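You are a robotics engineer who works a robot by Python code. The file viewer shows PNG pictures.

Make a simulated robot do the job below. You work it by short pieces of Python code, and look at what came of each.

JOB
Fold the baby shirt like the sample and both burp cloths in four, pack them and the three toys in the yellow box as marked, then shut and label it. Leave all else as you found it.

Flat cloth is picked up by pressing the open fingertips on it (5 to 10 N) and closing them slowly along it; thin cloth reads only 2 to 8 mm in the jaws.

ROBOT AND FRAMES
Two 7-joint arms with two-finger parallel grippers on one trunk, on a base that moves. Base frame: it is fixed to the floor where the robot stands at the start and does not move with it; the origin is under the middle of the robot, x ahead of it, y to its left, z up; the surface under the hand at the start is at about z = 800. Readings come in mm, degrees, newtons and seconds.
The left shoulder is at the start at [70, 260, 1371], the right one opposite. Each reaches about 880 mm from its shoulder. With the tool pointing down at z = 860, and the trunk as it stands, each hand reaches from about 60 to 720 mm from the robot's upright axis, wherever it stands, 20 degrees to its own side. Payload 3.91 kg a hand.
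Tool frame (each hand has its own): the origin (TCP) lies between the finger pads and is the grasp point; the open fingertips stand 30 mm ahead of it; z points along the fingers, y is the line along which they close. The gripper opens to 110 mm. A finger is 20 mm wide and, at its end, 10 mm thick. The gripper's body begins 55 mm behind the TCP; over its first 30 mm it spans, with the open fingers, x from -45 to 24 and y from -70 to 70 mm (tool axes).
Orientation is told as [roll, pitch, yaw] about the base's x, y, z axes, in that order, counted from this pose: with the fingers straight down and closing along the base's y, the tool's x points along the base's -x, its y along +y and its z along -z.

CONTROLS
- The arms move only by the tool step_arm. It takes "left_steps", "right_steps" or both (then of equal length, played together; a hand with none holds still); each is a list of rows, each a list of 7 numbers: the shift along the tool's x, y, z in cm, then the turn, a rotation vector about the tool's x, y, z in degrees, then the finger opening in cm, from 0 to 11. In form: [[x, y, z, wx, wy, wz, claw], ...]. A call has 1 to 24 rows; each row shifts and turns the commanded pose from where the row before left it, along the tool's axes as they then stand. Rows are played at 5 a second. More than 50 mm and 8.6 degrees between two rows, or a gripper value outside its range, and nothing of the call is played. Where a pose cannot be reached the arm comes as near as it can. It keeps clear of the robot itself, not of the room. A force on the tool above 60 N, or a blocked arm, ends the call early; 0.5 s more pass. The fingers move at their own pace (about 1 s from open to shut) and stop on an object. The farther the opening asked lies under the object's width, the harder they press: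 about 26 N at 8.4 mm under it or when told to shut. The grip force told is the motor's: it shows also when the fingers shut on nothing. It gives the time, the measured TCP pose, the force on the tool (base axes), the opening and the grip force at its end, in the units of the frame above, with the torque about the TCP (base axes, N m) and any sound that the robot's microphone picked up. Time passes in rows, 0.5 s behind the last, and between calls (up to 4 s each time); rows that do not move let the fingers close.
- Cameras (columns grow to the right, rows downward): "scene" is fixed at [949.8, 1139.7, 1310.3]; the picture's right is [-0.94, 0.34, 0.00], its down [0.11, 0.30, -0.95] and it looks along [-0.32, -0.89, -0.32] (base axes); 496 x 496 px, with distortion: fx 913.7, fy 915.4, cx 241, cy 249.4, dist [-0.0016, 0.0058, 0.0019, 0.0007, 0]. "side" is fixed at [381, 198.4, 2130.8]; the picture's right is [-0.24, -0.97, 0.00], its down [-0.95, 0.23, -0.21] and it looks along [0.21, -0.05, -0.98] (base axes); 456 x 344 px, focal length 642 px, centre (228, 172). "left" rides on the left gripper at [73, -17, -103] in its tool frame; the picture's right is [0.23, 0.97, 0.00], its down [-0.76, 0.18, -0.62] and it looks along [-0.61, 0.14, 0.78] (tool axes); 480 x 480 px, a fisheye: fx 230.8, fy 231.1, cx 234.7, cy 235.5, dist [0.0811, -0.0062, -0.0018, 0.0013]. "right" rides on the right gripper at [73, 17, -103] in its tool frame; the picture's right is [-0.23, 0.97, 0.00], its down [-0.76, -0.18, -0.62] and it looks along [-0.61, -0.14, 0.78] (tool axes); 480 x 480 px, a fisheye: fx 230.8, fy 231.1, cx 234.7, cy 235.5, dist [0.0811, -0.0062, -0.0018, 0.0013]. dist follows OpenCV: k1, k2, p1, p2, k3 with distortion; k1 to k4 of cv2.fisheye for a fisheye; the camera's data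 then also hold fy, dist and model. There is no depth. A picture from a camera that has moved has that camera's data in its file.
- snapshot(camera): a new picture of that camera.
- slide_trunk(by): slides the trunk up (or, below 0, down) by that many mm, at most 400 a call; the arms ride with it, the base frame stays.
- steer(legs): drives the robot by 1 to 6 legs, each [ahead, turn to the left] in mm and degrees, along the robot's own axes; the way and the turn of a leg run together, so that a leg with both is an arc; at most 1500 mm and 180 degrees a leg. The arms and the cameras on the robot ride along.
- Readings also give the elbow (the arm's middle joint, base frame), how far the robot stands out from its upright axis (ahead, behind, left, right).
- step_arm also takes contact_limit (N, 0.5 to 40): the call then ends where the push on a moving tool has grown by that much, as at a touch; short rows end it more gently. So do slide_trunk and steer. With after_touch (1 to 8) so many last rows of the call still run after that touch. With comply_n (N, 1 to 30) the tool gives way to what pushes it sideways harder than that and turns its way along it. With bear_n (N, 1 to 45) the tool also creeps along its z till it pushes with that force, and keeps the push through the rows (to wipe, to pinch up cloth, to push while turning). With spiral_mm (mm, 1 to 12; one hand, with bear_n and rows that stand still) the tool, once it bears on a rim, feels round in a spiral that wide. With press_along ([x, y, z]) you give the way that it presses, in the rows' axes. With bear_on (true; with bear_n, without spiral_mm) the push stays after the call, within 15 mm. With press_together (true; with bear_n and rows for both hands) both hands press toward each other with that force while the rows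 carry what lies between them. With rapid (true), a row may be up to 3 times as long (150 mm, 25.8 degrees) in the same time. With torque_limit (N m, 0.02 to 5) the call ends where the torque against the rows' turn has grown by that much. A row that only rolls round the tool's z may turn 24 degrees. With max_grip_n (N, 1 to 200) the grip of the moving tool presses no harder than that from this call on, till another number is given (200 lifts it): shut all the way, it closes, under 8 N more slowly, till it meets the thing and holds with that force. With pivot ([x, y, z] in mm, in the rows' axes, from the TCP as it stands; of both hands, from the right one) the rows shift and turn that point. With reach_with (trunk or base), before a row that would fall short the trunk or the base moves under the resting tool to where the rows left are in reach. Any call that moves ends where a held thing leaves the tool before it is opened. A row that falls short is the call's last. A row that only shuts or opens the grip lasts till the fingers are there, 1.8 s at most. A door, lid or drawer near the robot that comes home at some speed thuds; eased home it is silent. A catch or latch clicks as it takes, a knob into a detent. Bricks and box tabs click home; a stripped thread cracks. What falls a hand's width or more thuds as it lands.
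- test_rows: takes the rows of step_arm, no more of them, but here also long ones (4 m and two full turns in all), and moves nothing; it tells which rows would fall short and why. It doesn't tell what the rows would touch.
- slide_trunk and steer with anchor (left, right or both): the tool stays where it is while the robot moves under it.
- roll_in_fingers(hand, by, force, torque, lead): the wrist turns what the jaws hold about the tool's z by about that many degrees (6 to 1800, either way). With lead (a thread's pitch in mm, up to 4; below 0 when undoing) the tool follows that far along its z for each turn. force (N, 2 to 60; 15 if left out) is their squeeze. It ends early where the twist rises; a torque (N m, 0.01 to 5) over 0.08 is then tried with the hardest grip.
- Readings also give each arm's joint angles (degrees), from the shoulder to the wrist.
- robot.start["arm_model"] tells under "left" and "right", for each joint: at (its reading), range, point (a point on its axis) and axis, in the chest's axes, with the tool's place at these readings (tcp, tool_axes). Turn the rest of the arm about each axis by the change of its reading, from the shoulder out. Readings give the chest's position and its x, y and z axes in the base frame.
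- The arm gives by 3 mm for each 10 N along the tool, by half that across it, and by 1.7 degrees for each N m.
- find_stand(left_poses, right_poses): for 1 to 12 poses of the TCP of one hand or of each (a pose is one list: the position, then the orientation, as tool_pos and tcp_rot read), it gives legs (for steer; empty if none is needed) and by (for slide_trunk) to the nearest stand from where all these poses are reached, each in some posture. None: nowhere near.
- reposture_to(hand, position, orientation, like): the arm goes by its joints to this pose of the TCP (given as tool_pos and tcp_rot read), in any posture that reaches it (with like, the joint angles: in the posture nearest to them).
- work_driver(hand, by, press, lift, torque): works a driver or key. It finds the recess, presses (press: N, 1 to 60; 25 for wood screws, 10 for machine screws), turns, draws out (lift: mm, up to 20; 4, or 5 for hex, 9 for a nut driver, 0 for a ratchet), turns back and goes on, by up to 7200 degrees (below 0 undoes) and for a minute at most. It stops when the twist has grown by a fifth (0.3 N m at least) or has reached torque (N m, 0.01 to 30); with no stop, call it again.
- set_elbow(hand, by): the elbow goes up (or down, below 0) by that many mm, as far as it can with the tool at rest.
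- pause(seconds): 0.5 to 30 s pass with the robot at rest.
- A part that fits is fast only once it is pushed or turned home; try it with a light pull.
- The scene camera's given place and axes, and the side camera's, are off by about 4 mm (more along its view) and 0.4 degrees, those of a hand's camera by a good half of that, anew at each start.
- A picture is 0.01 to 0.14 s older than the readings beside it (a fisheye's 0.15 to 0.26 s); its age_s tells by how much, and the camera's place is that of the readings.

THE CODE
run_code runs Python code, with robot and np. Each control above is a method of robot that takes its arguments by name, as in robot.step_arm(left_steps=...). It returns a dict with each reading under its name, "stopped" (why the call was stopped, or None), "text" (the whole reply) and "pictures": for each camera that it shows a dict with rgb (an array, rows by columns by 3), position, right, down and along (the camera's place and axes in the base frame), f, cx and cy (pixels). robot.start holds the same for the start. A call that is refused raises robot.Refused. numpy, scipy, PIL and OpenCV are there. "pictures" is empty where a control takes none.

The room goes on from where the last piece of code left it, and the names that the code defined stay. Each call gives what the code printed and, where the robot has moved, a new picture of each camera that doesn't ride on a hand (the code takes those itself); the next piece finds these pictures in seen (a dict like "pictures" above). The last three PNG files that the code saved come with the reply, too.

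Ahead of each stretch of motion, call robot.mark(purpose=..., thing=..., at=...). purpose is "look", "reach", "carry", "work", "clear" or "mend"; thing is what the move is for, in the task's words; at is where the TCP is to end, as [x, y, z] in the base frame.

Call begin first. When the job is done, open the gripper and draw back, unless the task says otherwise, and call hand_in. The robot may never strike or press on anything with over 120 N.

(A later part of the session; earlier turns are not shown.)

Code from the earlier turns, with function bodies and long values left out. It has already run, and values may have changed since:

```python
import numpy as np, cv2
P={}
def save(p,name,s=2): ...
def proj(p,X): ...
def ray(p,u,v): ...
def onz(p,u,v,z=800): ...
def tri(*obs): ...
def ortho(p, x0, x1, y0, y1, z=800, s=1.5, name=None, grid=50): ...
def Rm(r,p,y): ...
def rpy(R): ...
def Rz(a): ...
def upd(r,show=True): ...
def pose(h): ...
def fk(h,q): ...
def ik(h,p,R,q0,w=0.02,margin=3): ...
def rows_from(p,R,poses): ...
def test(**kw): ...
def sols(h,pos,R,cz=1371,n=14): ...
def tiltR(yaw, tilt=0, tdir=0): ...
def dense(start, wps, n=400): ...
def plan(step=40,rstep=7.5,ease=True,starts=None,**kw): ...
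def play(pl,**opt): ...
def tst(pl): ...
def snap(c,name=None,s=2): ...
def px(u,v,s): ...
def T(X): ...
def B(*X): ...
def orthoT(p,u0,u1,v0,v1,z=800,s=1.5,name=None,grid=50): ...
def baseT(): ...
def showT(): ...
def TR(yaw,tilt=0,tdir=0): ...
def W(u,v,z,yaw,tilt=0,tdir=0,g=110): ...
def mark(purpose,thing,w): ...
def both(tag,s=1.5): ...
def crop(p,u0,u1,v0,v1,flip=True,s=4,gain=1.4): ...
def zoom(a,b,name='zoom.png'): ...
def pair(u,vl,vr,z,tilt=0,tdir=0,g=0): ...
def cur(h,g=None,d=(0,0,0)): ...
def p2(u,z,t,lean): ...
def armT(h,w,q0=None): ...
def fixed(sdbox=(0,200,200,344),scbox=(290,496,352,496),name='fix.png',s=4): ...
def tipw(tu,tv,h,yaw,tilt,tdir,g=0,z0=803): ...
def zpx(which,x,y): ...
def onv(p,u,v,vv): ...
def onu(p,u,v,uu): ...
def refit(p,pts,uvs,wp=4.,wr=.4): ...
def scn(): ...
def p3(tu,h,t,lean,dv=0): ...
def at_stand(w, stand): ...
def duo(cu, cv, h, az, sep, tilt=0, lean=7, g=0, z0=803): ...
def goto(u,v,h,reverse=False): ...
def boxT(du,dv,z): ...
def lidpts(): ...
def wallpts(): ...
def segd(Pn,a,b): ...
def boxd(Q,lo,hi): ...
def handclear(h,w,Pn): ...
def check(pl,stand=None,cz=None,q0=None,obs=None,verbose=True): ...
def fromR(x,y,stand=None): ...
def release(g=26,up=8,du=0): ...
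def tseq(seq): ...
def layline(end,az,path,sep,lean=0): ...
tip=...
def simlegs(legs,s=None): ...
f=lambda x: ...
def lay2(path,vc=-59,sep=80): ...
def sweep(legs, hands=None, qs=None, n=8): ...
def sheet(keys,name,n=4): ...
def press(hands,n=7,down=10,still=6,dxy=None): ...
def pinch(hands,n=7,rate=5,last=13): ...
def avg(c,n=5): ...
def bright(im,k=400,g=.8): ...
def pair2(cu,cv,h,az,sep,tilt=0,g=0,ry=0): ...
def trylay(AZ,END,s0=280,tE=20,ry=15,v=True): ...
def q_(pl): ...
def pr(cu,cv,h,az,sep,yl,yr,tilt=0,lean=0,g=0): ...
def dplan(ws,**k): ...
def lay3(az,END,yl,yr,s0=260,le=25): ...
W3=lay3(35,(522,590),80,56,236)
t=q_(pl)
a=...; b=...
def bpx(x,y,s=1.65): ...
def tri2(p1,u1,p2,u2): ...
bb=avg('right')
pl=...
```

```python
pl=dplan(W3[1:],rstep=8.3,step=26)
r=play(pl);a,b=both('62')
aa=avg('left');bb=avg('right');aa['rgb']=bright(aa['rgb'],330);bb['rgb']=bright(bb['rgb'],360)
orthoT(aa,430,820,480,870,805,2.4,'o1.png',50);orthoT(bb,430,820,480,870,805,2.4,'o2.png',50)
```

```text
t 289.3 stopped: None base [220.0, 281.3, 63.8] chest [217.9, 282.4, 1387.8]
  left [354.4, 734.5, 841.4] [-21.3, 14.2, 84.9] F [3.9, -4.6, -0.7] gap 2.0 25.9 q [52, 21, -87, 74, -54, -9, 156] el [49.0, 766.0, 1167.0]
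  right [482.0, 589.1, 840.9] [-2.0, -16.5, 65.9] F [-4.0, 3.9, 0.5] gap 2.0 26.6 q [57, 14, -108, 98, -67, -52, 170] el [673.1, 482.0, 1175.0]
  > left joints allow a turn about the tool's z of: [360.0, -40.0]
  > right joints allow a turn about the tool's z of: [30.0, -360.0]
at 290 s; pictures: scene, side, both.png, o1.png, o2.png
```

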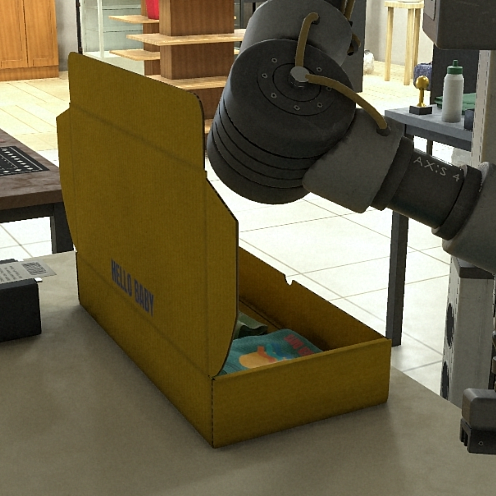

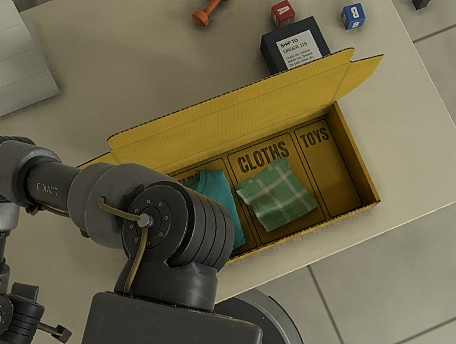

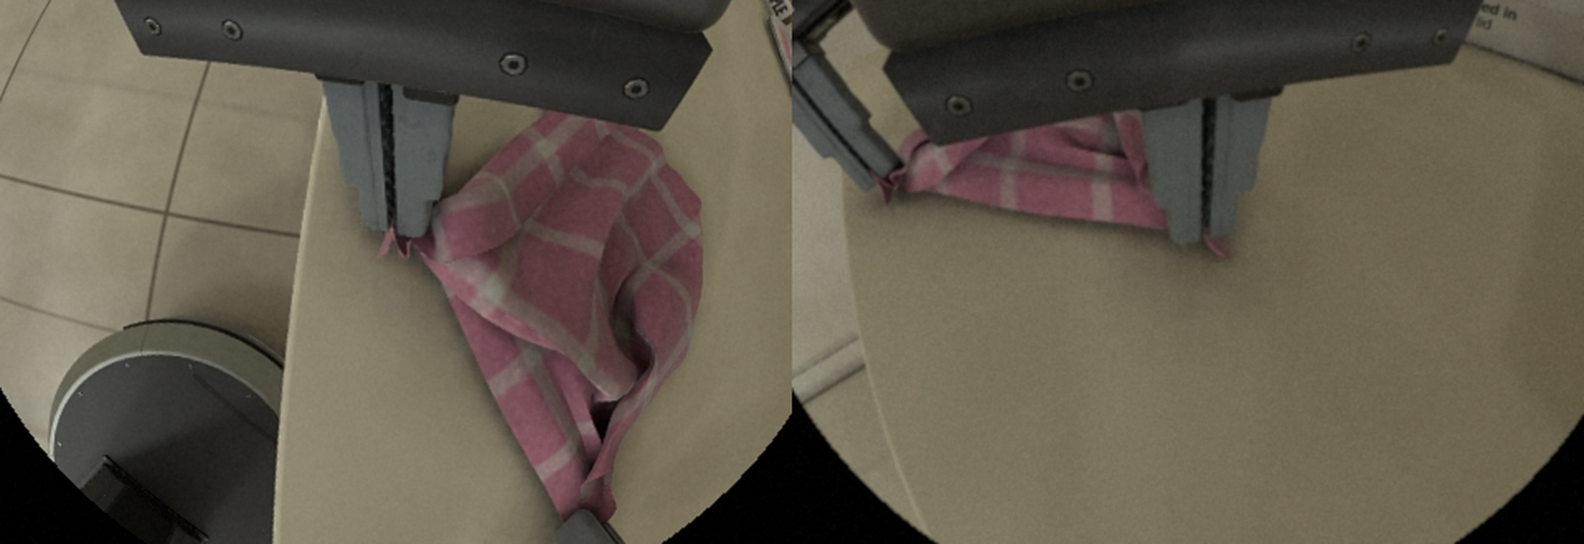

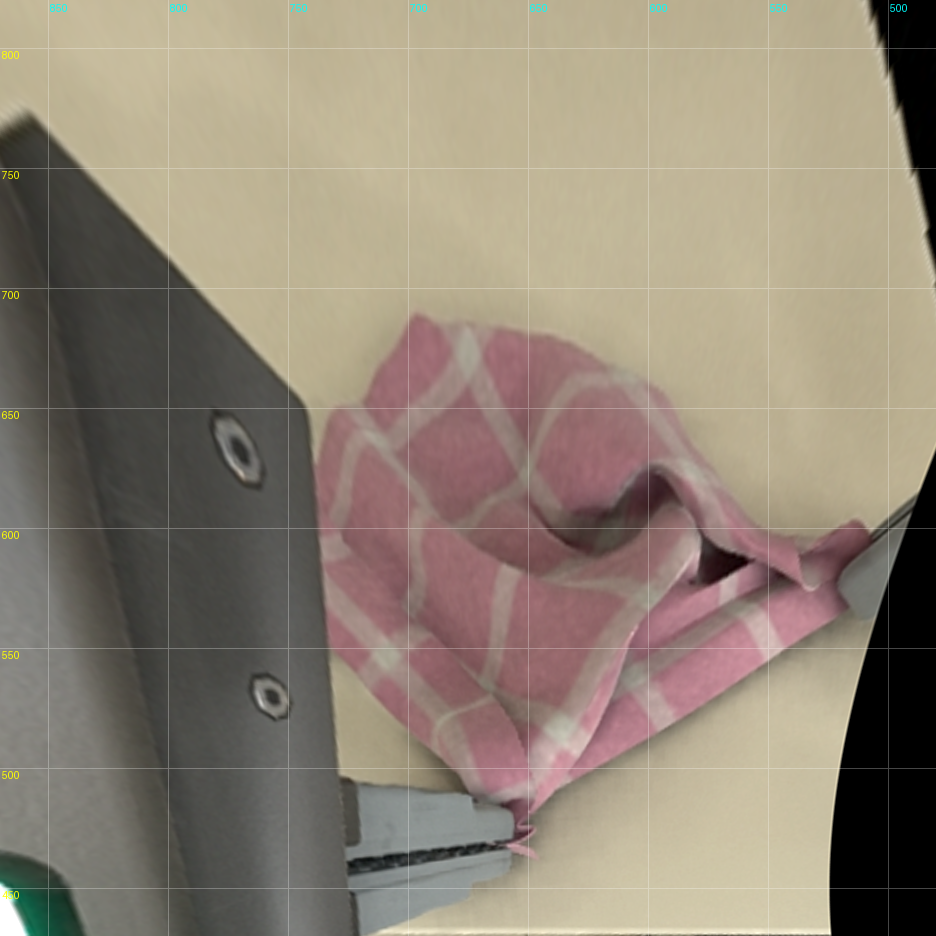

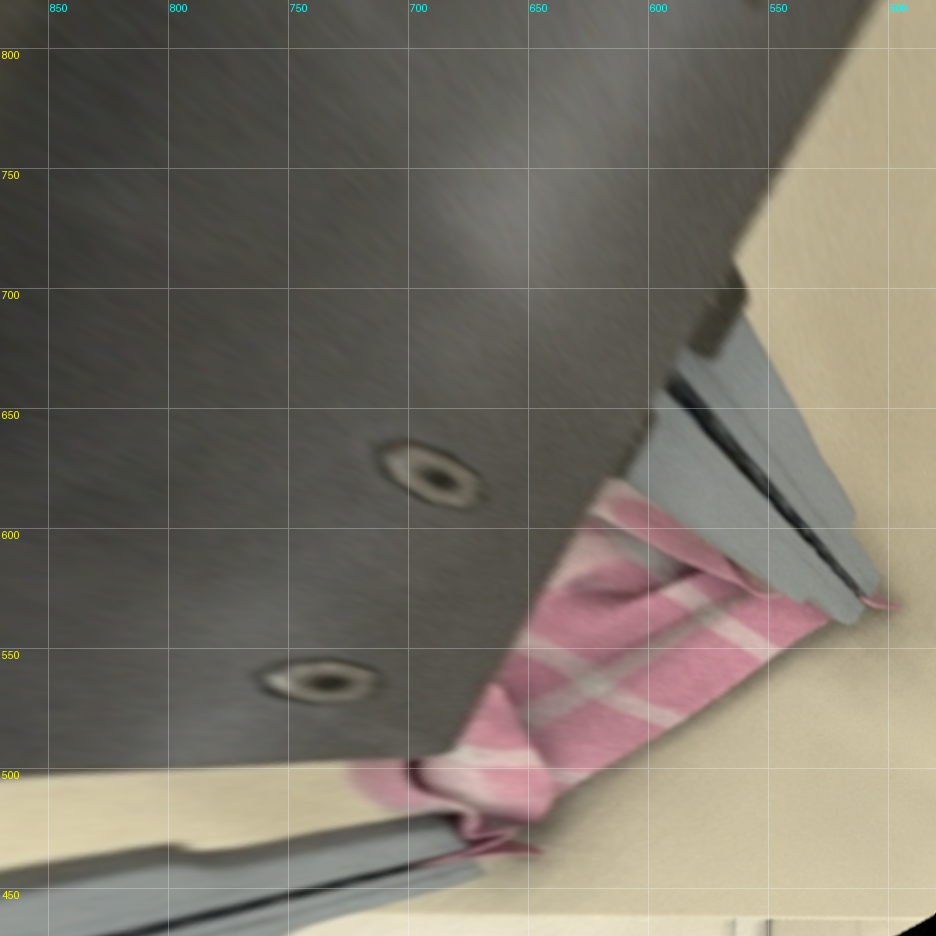

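```python
aa=avg('left',8)
im=aa['rgb'][0:280,40:260][::-1,::-1].astype(float)
im=cv2.resize(im,None,fx=5,fy=5,interpolation=cv2.INTER_CUBIC)
im=im+1.2*(im-cv2.GaussianBlur(im,(0,0),7))
save(bright(np.clip(im,0,255),360),'o1.png',1)
```

```text
at 290 s; pictures: o1.png
```

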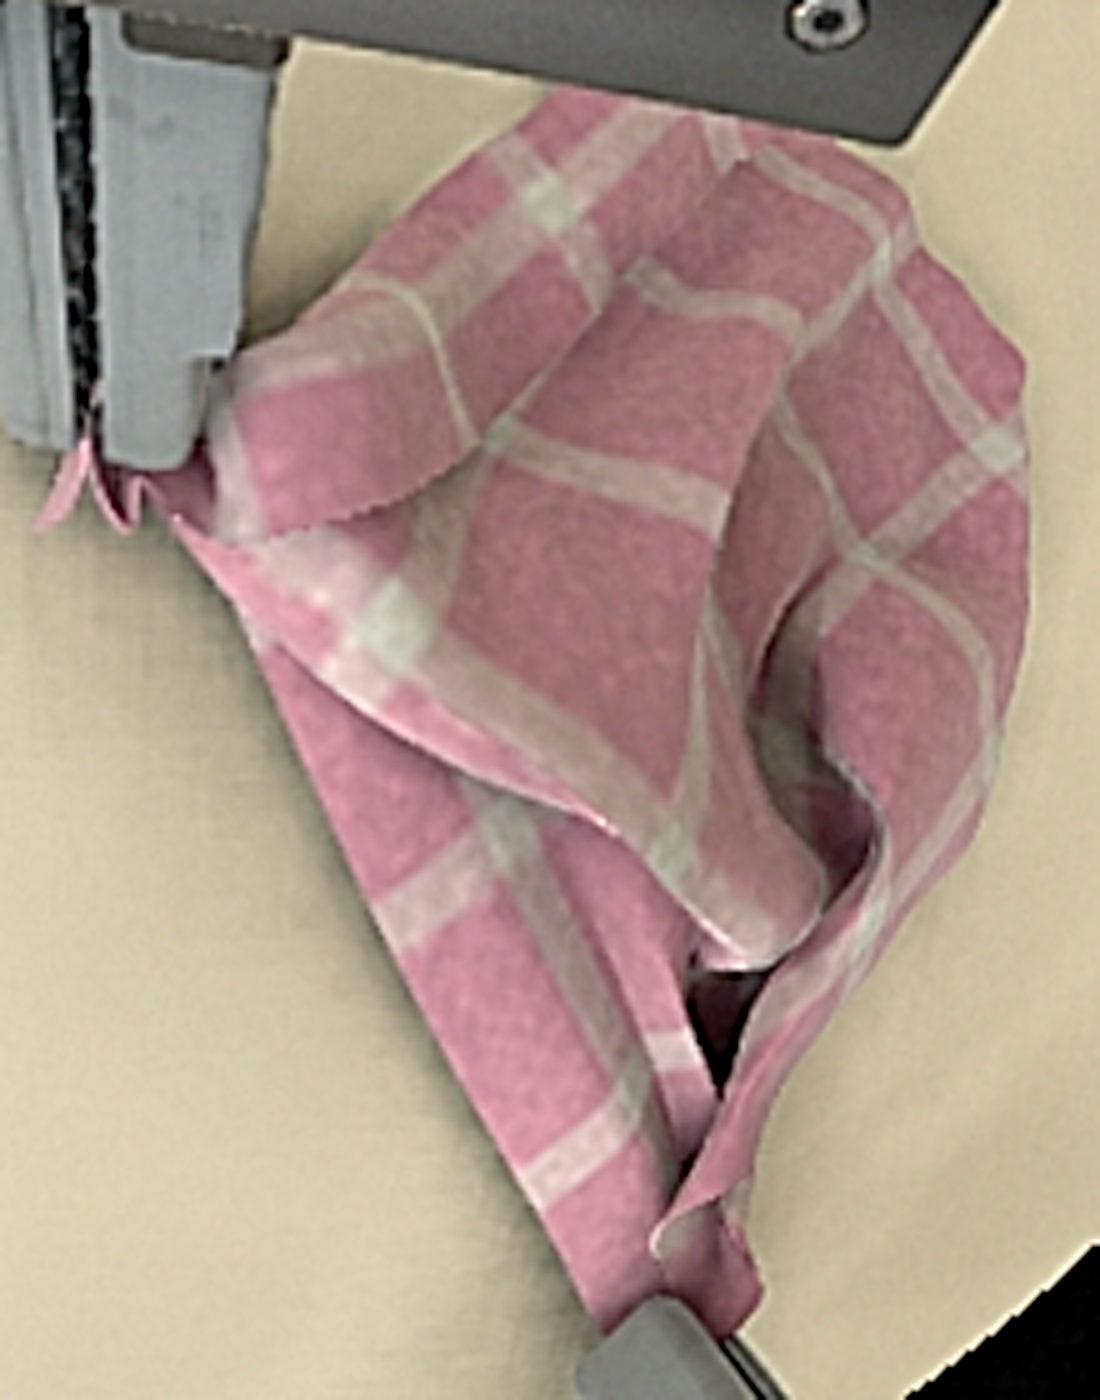

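```python
w=tipw(520,760,130,10,0,0,40)
s1=cur('left',26,(-4,5,3))
pl={'left':[cur('left',13),cur('left',24,(-2,2,1)),s1]+plan(starts={'left':s1},rstep=8.3,left=[(cur('left',30,(-20,30,45))),w])['left']}
t=q_(pl);print(t)
if 'every row' in t:
    mark('mend','pink burp cloth: let go of the twisted corner',w)
    r=play(pl);a,b=both('63')
    aa=avg('left',6);aa['rgb']=bright(aa['rgb'],330);orthoT(aa,430,760,470,820,808,3,'o1.png',50)
```

```text
every row is in reach
t 293.8 stopped: None base [220.0, 281.3, 63.8] chest [217.9, 282.7, 1387.6]
  left [398.4, 832.8, 963.0] [0.1, 0.3, 18.9] F [0.0, 0.4, 0.1] gap 39.8 0.1 q [79, 4, -105, 62, -72, -3, 104] el [183.0, 790.0, 1306.0]
  right [483.9, 588.8, 840.0] [-2.5, -16.3, 65.9] F [0.0, -0.8, 0.4] gap 2.0 25.8 q [57, 14, -108, 98, -67, -52, 170] el [673.1, 482.0, 1175.0]
  > left joints allow a turn about the tool's z of: [300.0, -70.0]
at 294 s; pictures: scene, side, both.png, o1.png
```

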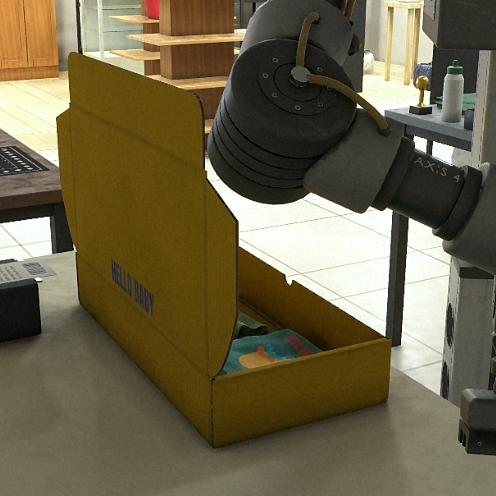

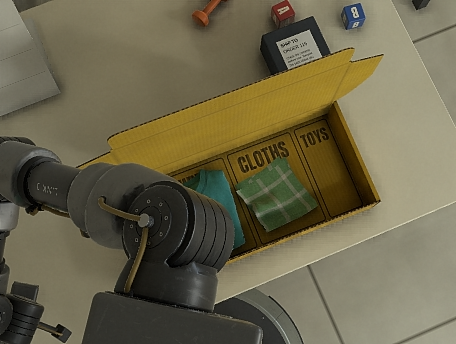

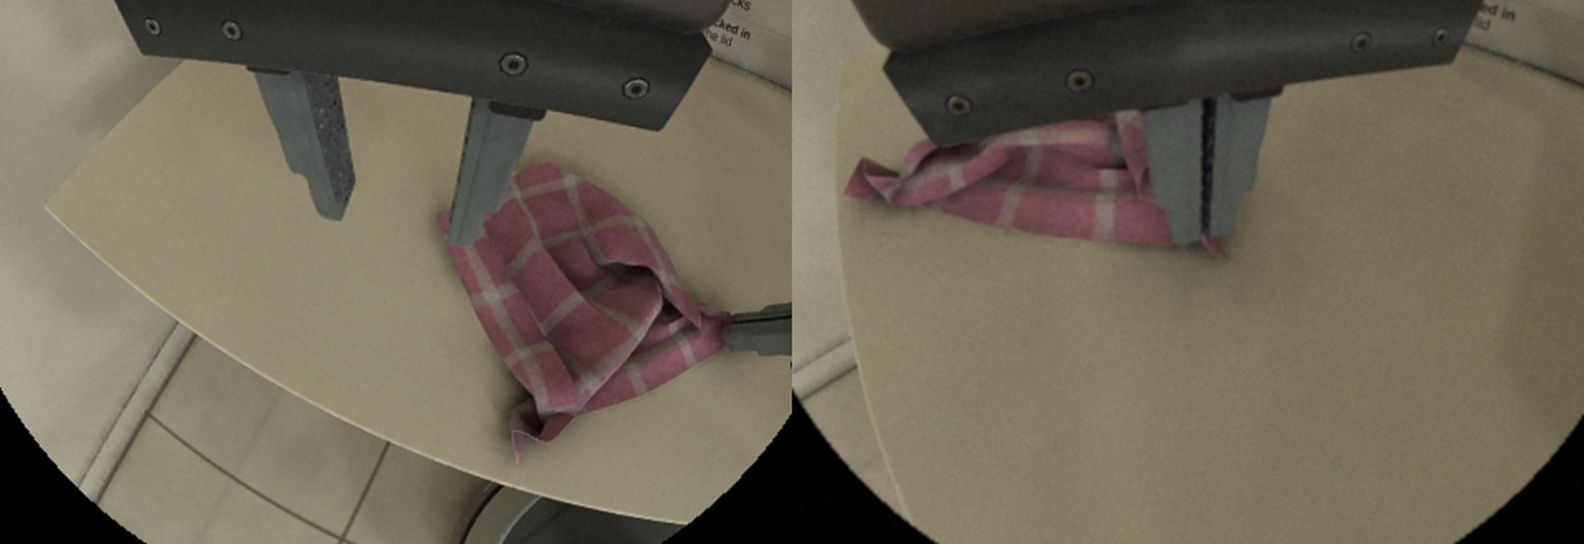

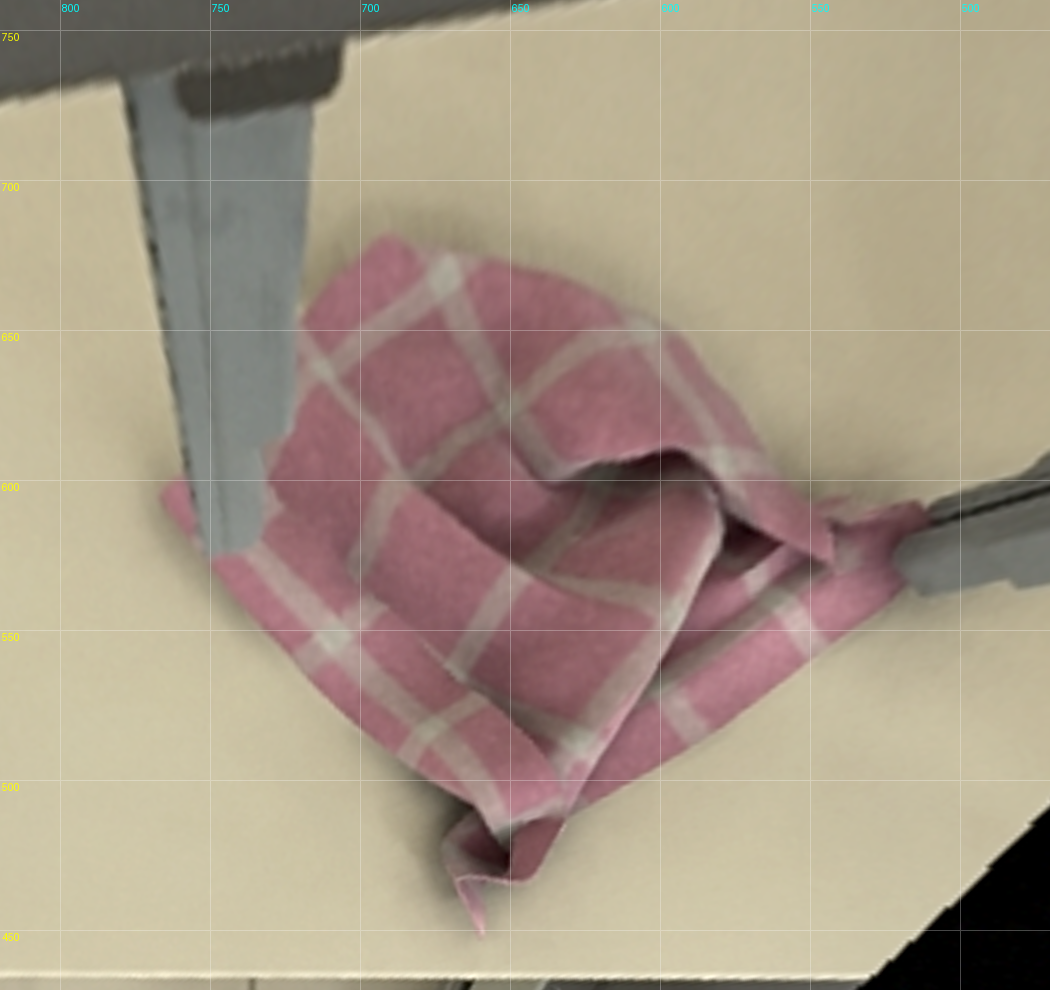

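```python
wr=tipw(660,590,385,125,12,80,0);wl=tipw(510,715,185,-40,55,-40,40)
pl=plan(step=40,rstep=8.3,right=[tipw(600,570,150,85,14,60,0),wr],left=[tipw(500,745,150,-15,25,-40,40),wl])
check(pl);t=q_(pl);print(t)
if 'every row' in t:
    mark('mend','pink burp cloth: let it hang free by one corner',wr)
    r=play(pl);r=upd(robot.pause(seconds=1),False);a,b=both('64')
    save(bright(avg('left')['rgb'][::-1,::-1],330),'o1.png',2.4)
```

```text
right err 0 {'lid': (80, 'upper', 0), 'walls': (188, 'cam', 0)} q [106, 24, -93, 113, -82, 3, 110] elbow [ 815.  363. 1481.]
left err 0 {'lid': (456, 'body', 0), 'walls': (470, 'fing', 11)} q [68, 34, -96, 84, -32, 25, 46] elbow [ 108.  807. 1259.]
every row is in reach
t 296.8 stopped: None base [220.0, 281.3, 63.8] chest [218.2, 282.7, 1387.3]
  left [375.2, 796.8, 1004.8] [-0.4, -55.1, -31.0] F [0.2, 0.1, -0.4] gap 39.8 0.1 q [68, 34, -97, 84, -31, 25, 47] el [-15.0, 816.0, 1261.0]
  right [563.3, 677.4, 1216.9] [-8.6, -8.4, 134.0] F [0.1, -0.5, 0.3] gap 2.0 26.3 q [114, 24, -106, 115, -71, 6, 112] el [740.0, 475.0, 1523.0]
  > left joints allow a turn about the tool's z of: [240.0, -140.0]
  > right joints allow a turn about the tool's z of: [60.0, -290.0]
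at 299 s; pictures: scene, side, both.png, o1.png
```

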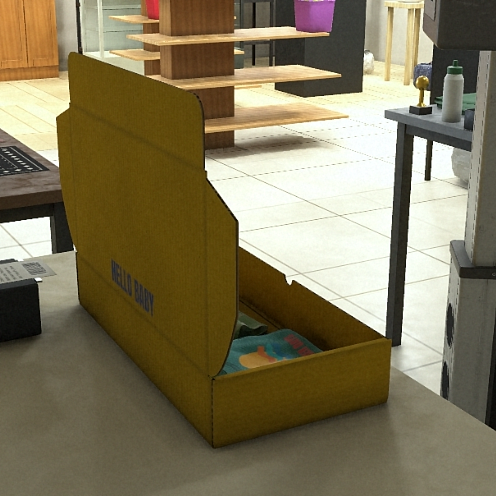

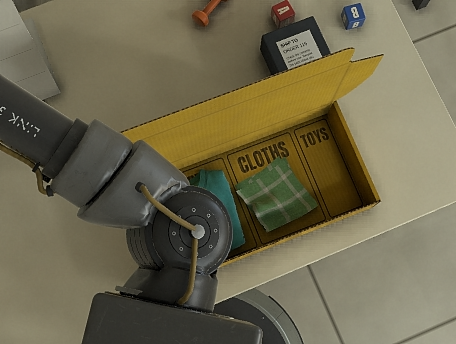

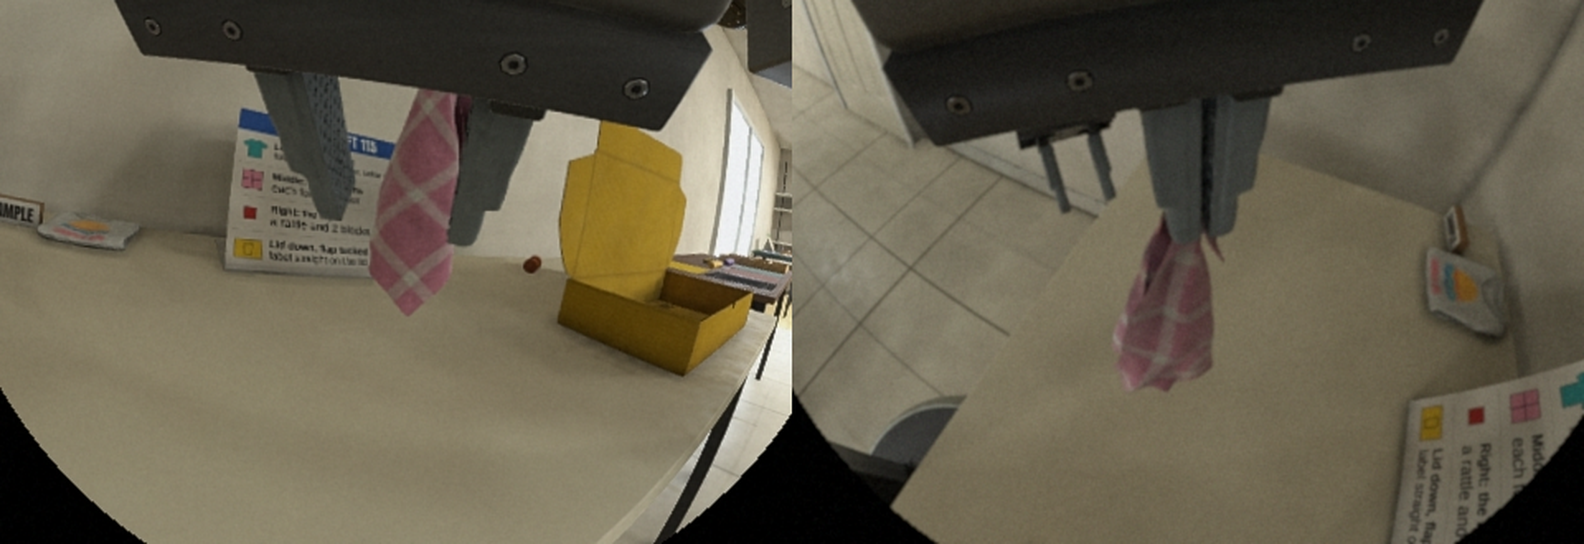

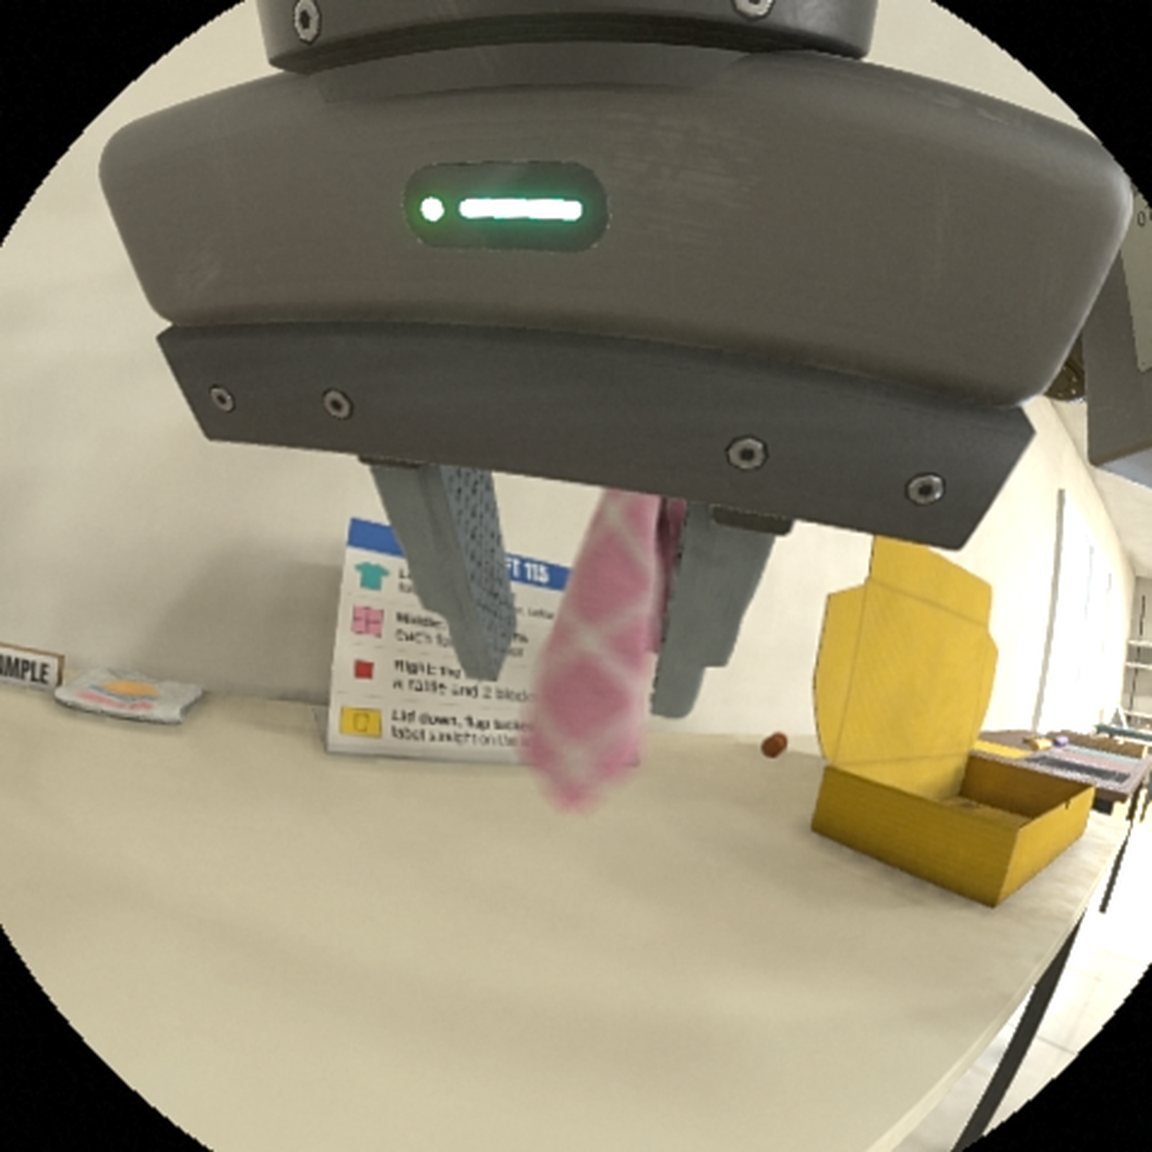

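```python
aa=avg('left',6);bb=avg('right',6);P['l65']=aa;P['r65']=bb
def sharp(p,y0,y1,x0,x1,s,k=350,amt=1.):
    im=p['rgb'][y0:y1,x0:x1][::-1,::-1].astype(float)
    im=cv2.resize(im,None,fx=s,fy=s,interpolation=cv2.INTER_CUBIC);im=im+amt*(im-cv2.GaussianBlur(im,(0,0),1.4*s))
    return bright(np.clip(im,0,255),k)
save(np.hstack([sharp(aa,110,290,170,290,6,310),sharp(bb,70,250,190,320,6,360)]),'o1.png',1)
```

```text
at 301 s; pictures: o1.png
```

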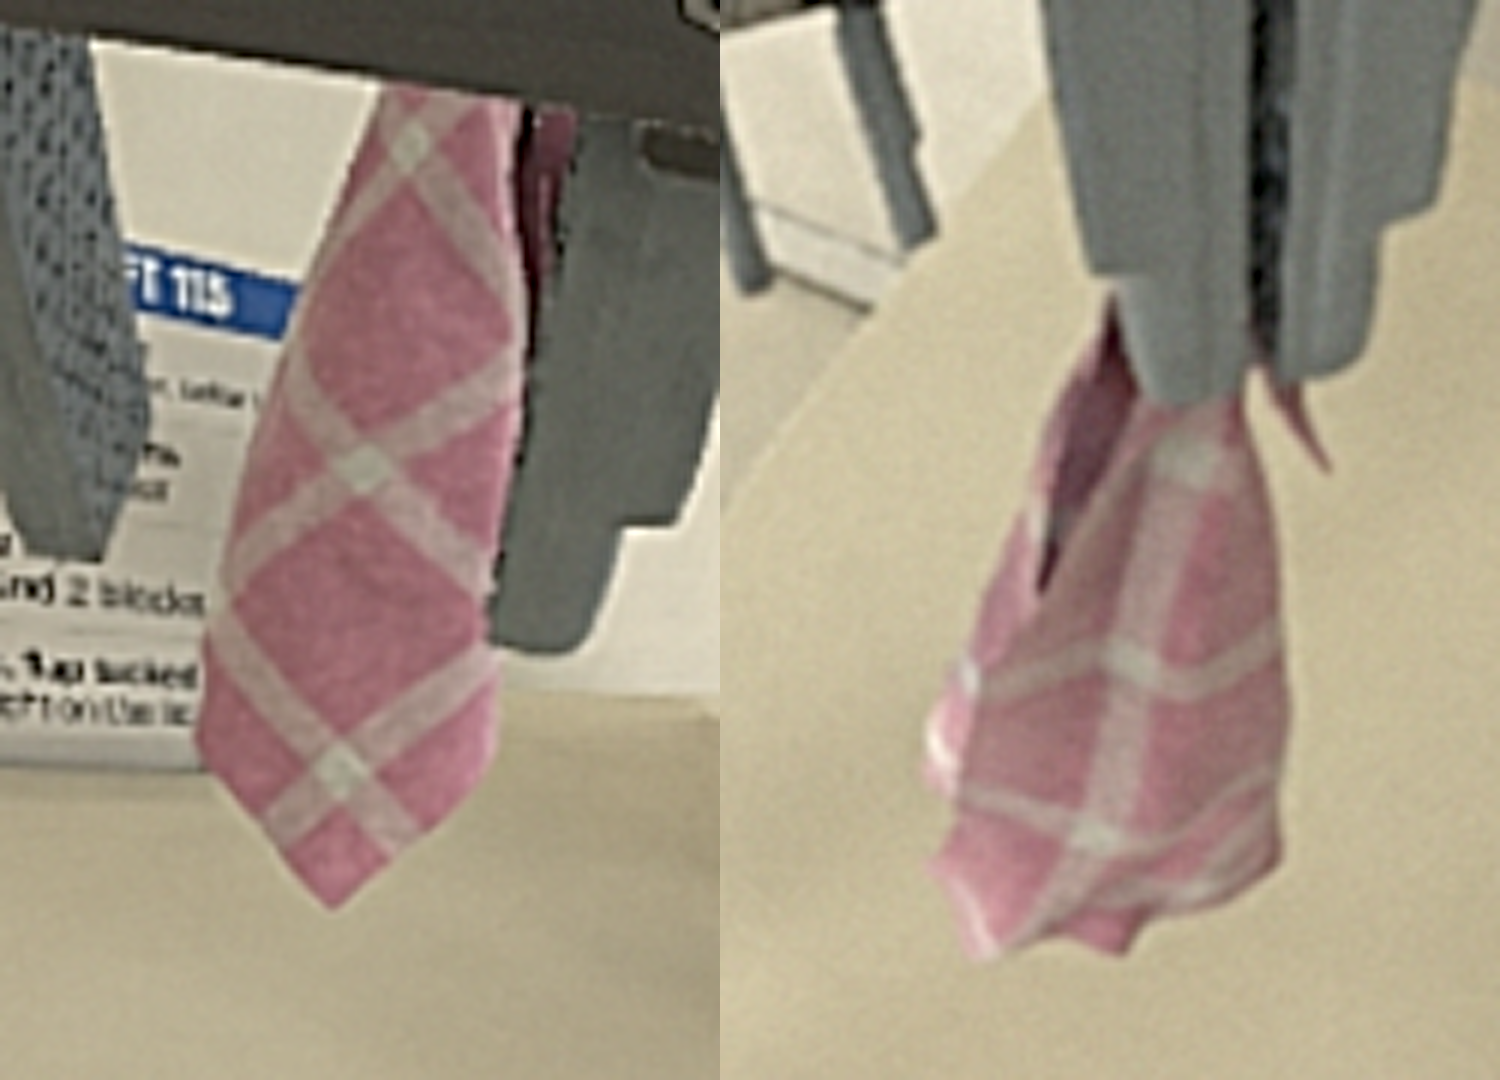

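```python
def spx(x,y,y0,y1,x0,x1,s): return (x1-1-((x+.5)/s-.5),y1-1-((y+.5)/s-.5))
tb=tip('right');print('tip',tb)
for nm,(x,y) in dict(A=(930-720,868),low=(985-720,960),c2=(1128-720,955),r=(1282-720,855),e1=(962-720,795),e2=(978-720,695),bulge=(925-720,750)).items():
    uv=spx(x,y,70,250,190,320,6)
    print(nm,[T(onz(bb,*uv,z)).round().tolist() for z in(1100,1050,1000,970,900,860)])
uv=spx(335,910,110,290,170,290,6);d=ray(aa,*uv);print('bottom',[T(aa['position']+d*t).round().tolist() for t in(250,280,310,340,370)])
print(tri2(aa,uv,bb,spx(1128-720,955,70,250,190,320,6)))
```

```text
tip [ 660.14339857  590.57472157 1187.75552005]
A [[643.0, 544.0, 1100.0], [633.0, 556.0, 1050.0], [624.0, 568.0, 1000.0], [618.0, 576.0, 970.0], [604.0, 593.0, 900.0], [596.0, 602.0, 860.0]]
low [[656.0, 536.0, 1100.0], [649.0, 546.0, 1050.0], [643.0, 556.0, 1000.0], [639.0, 562.0, 970.0], [630.0, 576.0, 900.0], [624.0, 584.0, 860.0]]
c2 [[674.0, 545.0, 1100.0], [671.0, 557.0, 1050.0], [669.0, 569.0, 1000.0], [668.0, 576.0, 970.0], [665.0, 593.0, 900.0], [663.0, 603.0, 860.0]]
r [[689.0, 567.0, 1100.0], [690.0, 585.0, 1050.0], [691.0, 602.0, 1000.0], [692.0, 613.0, 970.0], [694.0, 637.0, 900.0], [695.0, 652.0, 860.0]]
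e1 [[642.0, 556.0, 1100.0], [632.0, 571.0, 1050.0], [622.0, 586.0, 1000.0], [616.0, 595.0, 970.0], [602.0, 616.0, 900.0], [594.0, 628.0, 860.0]]
e2 [[637.0, 572.0, 1100.0], [626.0, 590.0, 1050.0], [615.0, 609.0, 1000.0], [608.0, 621.0, 970.0], [592.0, 647.0, 900.0], [583.0, 662.0, 860.0]]
bulge [[634.0, 560.0, 1100.0], [622.0, 576.0, 1050.0], [610.0, 592.0, 1000.0], [603.0, 602.0, 970.0], [586.0, 624.0, 900.0], [577.0, 637.0, 860.0]]
bottom [[571.0, 658.0, 916.0], [593.0, 641.0, 906.0], [616.0, 624.0, 895.0], [638.0, 607.0, 885.0], [661.0, 590.0, 874.0]]
(array([660.8, 595.6, 876. ]), 8.6)
at 301 s; pictures: none, as the robot has not moved
```

```python
for td,tl in[(10,65),(0,65),(10,55),(-10,65)]:
    wr=tipw(660,590,385,105+td-10,12,80,0)
    c=np.array([616,588])-62*np.array([np.cos(np.radians(td)),np.sin(np.radians(td))])
    wl=tipw(*c,185,td,tl,td,50)
    pl=plan(step=35,rstep=7,right=[wr],left=[wl]);t=q_(pl);print(td,tl,t[:250])
    if 'every row' in t:
        check(pl);break
if 'every row' in t:
    mark('mend','pink burp cloth: reach its side corner',wl)
    r=play(pl);r=upd(robot.pause(seconds=1),False);a,b=both('66')
```

```text
10 65 every row is in reach
right err 0 {'lid': (228, 'upper', 8), 'walls': (450, 'upper', 8)} q [113, 23, -104, 114, -72, 6, 131] elbow [ 805.  357. 1519.]
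left err 0 {'lid': (302, 'fing', 8), 'walls': (297, 'body', 8)} q [31, 25, -89, 116, 27, -45, 30] elbow [  85.  678. 1083.]
t 303.3 stopped: None base [220.0, 281.3, 63.8] chest [218.4, 282.3, 1388.0]
  left [434.9, 646.0, 1000.4] [0.0, -64.9, 18.2] F [0.2, -0.2, -0.2] gap 48.8 0.1 q [32, 25, -89, 116, 25, -45, 31] el [-20.0, 684.0, 1084.0]
  right [564.1, 676.7, 1217.2] [-4.9, -10.9, 114.5] F [0.1, -0.7, 0.4] gap 2.0 25.5 q [114, 24, -107, 115, -70, 6, 131] el [741.0, 473.0, 1526.0]
  > left joints allow a turn about the tool's z of: [220.0, -170.0]
  > right joints allow a turn about the tool's z of: [40.0, -310.0]
at 304 s; pictures: scene, side, both.png
```

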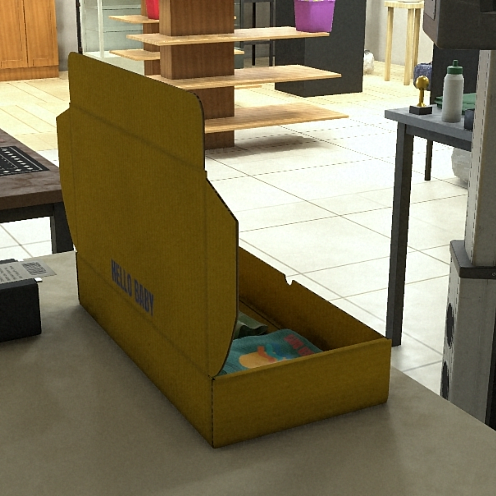

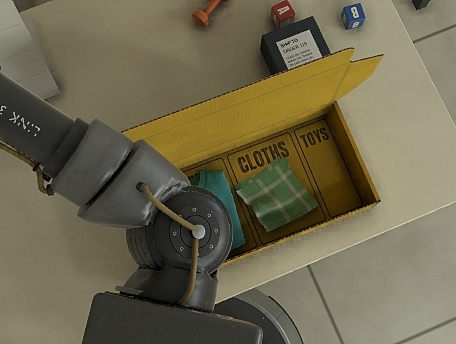

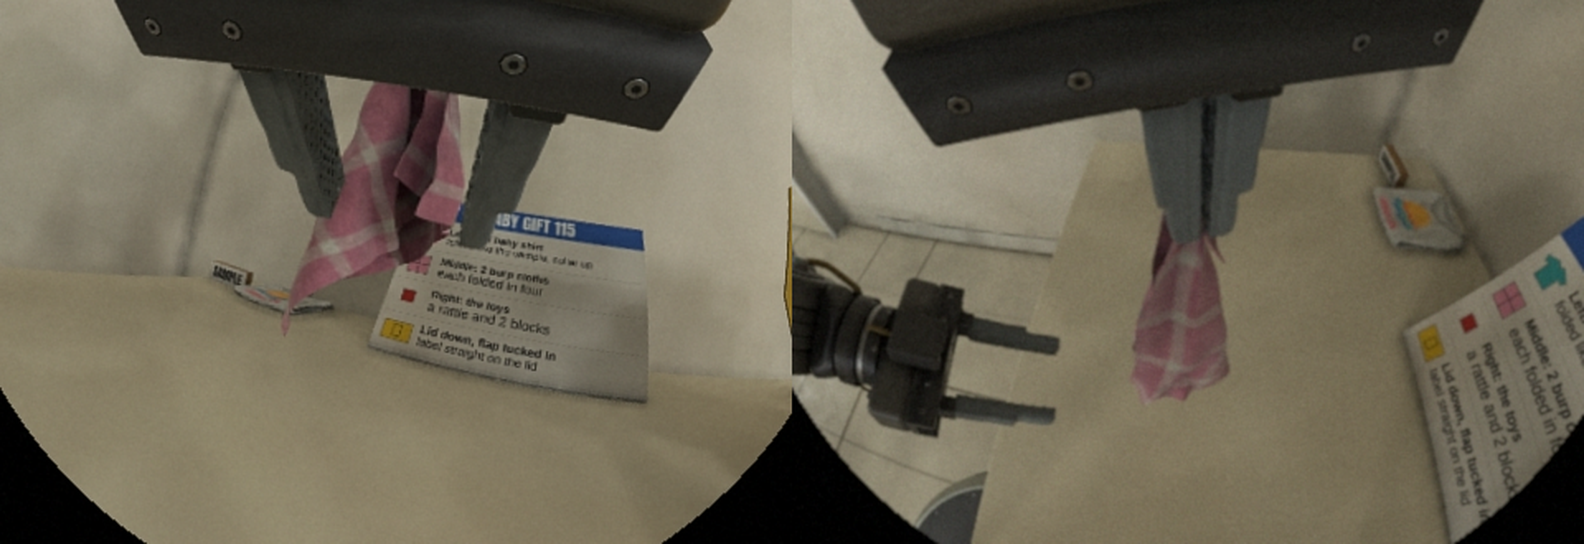

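```python
aa=avg('left',6);bb=avg('right',6);P['l67']=aa;P['r67']=bb
save(np.hstack([sharp(aa,110,290,180,320,6,340),sharp(bb,60,240,190,310,6,380)]),'o1.png',1)
```

```text
at 304 s; pictures: o1.png
```

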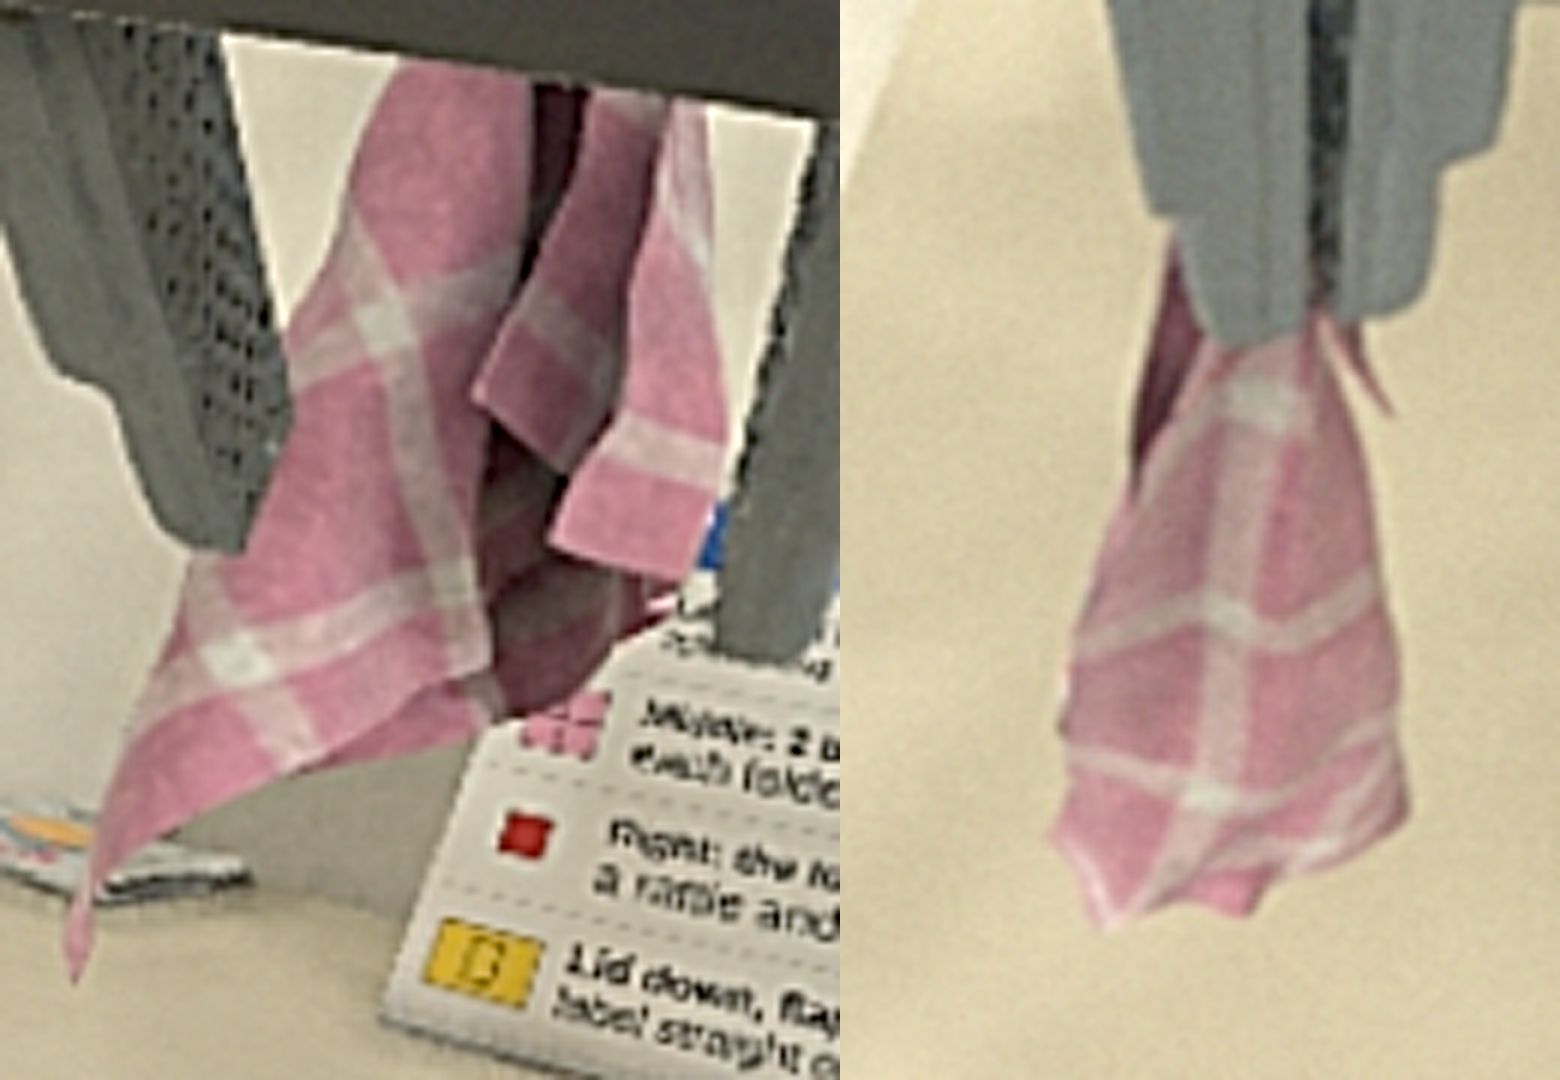

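```python
L_=lambda x,y:spx(x,y,110,290,180,320,6);R_=lambda x,y:spx(x-840,y,60,240,190,310,6)
print('A',tri2(aa,L_(550,543),bb,R_(1047,835)))
print('A2',tri2(aa,L_(688,580),bb,R_(1102,930)))
print('bottom',tri2(aa,L_(75,985),bb,R_(1248,915)))
print('edge1',tri2(aa,L_(612,425),bb,R_(1066,750)))
tb=tip('right')
for nm,xy in dict(C2=(473,400),C2b=(565,470),bulge=(490,668),up=(660,130)).items():
    d=ray(aa,*L_(*xy));print(nm,[(T(aa['position']+d*t).round().tolist(),round(np.linalg.norm(T(aa['position']+d*t)-tb))) for t in(190,210,230,250)])
print(T(aa['position']))
```

```text
A (array([616.4, 585.6, 993. ]), 3.7)
A2 (array([630.6, 565.7, 992.4]), 3.3)
bottom (array([646.9, 629.2, 890.4]), 70.9)
edge1 (array([ 623.7,  588.8, 1017.2]), 12.0)
C2 [([585.0, 594.0, 1009.0], 195), ([604.0, 601.0, 1012.0], 185), ([623.0, 607.0, 1015.0], 178), ([641.0, 613.0, 1018.0], 172)]
C2b [([590.0, 581.0, 1002.0], 199), ([609.0, 586.0, 1004.0], 190), ([629.0, 591.0, 1007.0], 184), ([648.0, 595.0, 1009.0], 179)]
bulge [([591.0, 586.0, 973.0], 226), ([610.0, 591.0, 973.0], 221), ([629.0, 596.0, 973.0], 218), ([648.0, 602.0, 972.0], 216)]
up [([579.0, 574.0, 1048.0], 162), ([598.0, 579.0, 1056.0], 147), ([616.0, 583.0, 1063.0], 133), ([634.0, 587.0, 1071.0], 120)]
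[407.48544436 534.81708335 977.7       ]
at 304 s; pictures: none, as the robot has not moved
```

```python
ax=np.array([660,590.5])
def rot2(p,a): 
    a=np.radians(a);return ax+np.array([[np.cos(a),-np.sin(a)],[np.sin(a),np.cos(a)]])@(np.array(p)-ax)
for td,tl in[(20,88),(12,88),(20,80),(10,80),(20,70)]:
    dr=td-37
    c=rot2([623.5,576],dr)-27*np.array([np.cos(np.radians(td)),np.sin(np.radians(td))])
    wr=tipw(660,590,385,105.6+dr,12,80,0);wl=tipw(*c,195,td,tl,td,42)
    pl=plan(step=25,rstep=5,right=[wr],left=[wl]);t=q_(pl);print(td,tl,c,t[:250])
    if 'every row' in t:
        check(pl);break
if 'every row' in t:
    mark('mend','pink burp cloth: reach its side corner',wl)
    r=play(pl);r=upd(robot.pause(seconds=1),False);a,b=both('68')
```

```text
20 88 [595.48378593 578.07060439] every row is in reach
right err 0 {'lid': (230, 'upper', 6), 'walls': (450, 'upper', 0)} q [113, 23, -106, 114, -71, 6, 148] elbow [ 804.  357. 1523.]
left err 0 {'lid': (278, 'body', 6), 'walls': (256, 'wrist', 6)} q [21, 13, -89, 98, 50, -15, 17] elbow [ 115.  593. 1037.]
t 306.1 stopped: None base [220.0, 281.3, 63.8] chest [218.5, 282.5, 1388.0]
  left [474.5, 647.4, 999.0] [2.0, -88.2, 27.1] F [0.3, -0.2, -0.4] gap 42.9 0.0 q [20, 13, -88, 97, 50, -15, 17] el [24.0, 600.0, 1036.0]
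  right [563.6, 677.4, 1216.6] [-1.7, -11.7, 97.3] F [0.2, -0.5, 0.3] gap 2.0 26.2 q [113, 24, -105, 115, -71, 6, 148] el [741.0, 475.0, 1521.0]
  > left joints allow a turn about the tool's z of: [200.0, -180.0]
  > right joints allow a turn about the tool's z of: [20.0, -320.0]
at 307 s; pictures: scene, side, both.png
```

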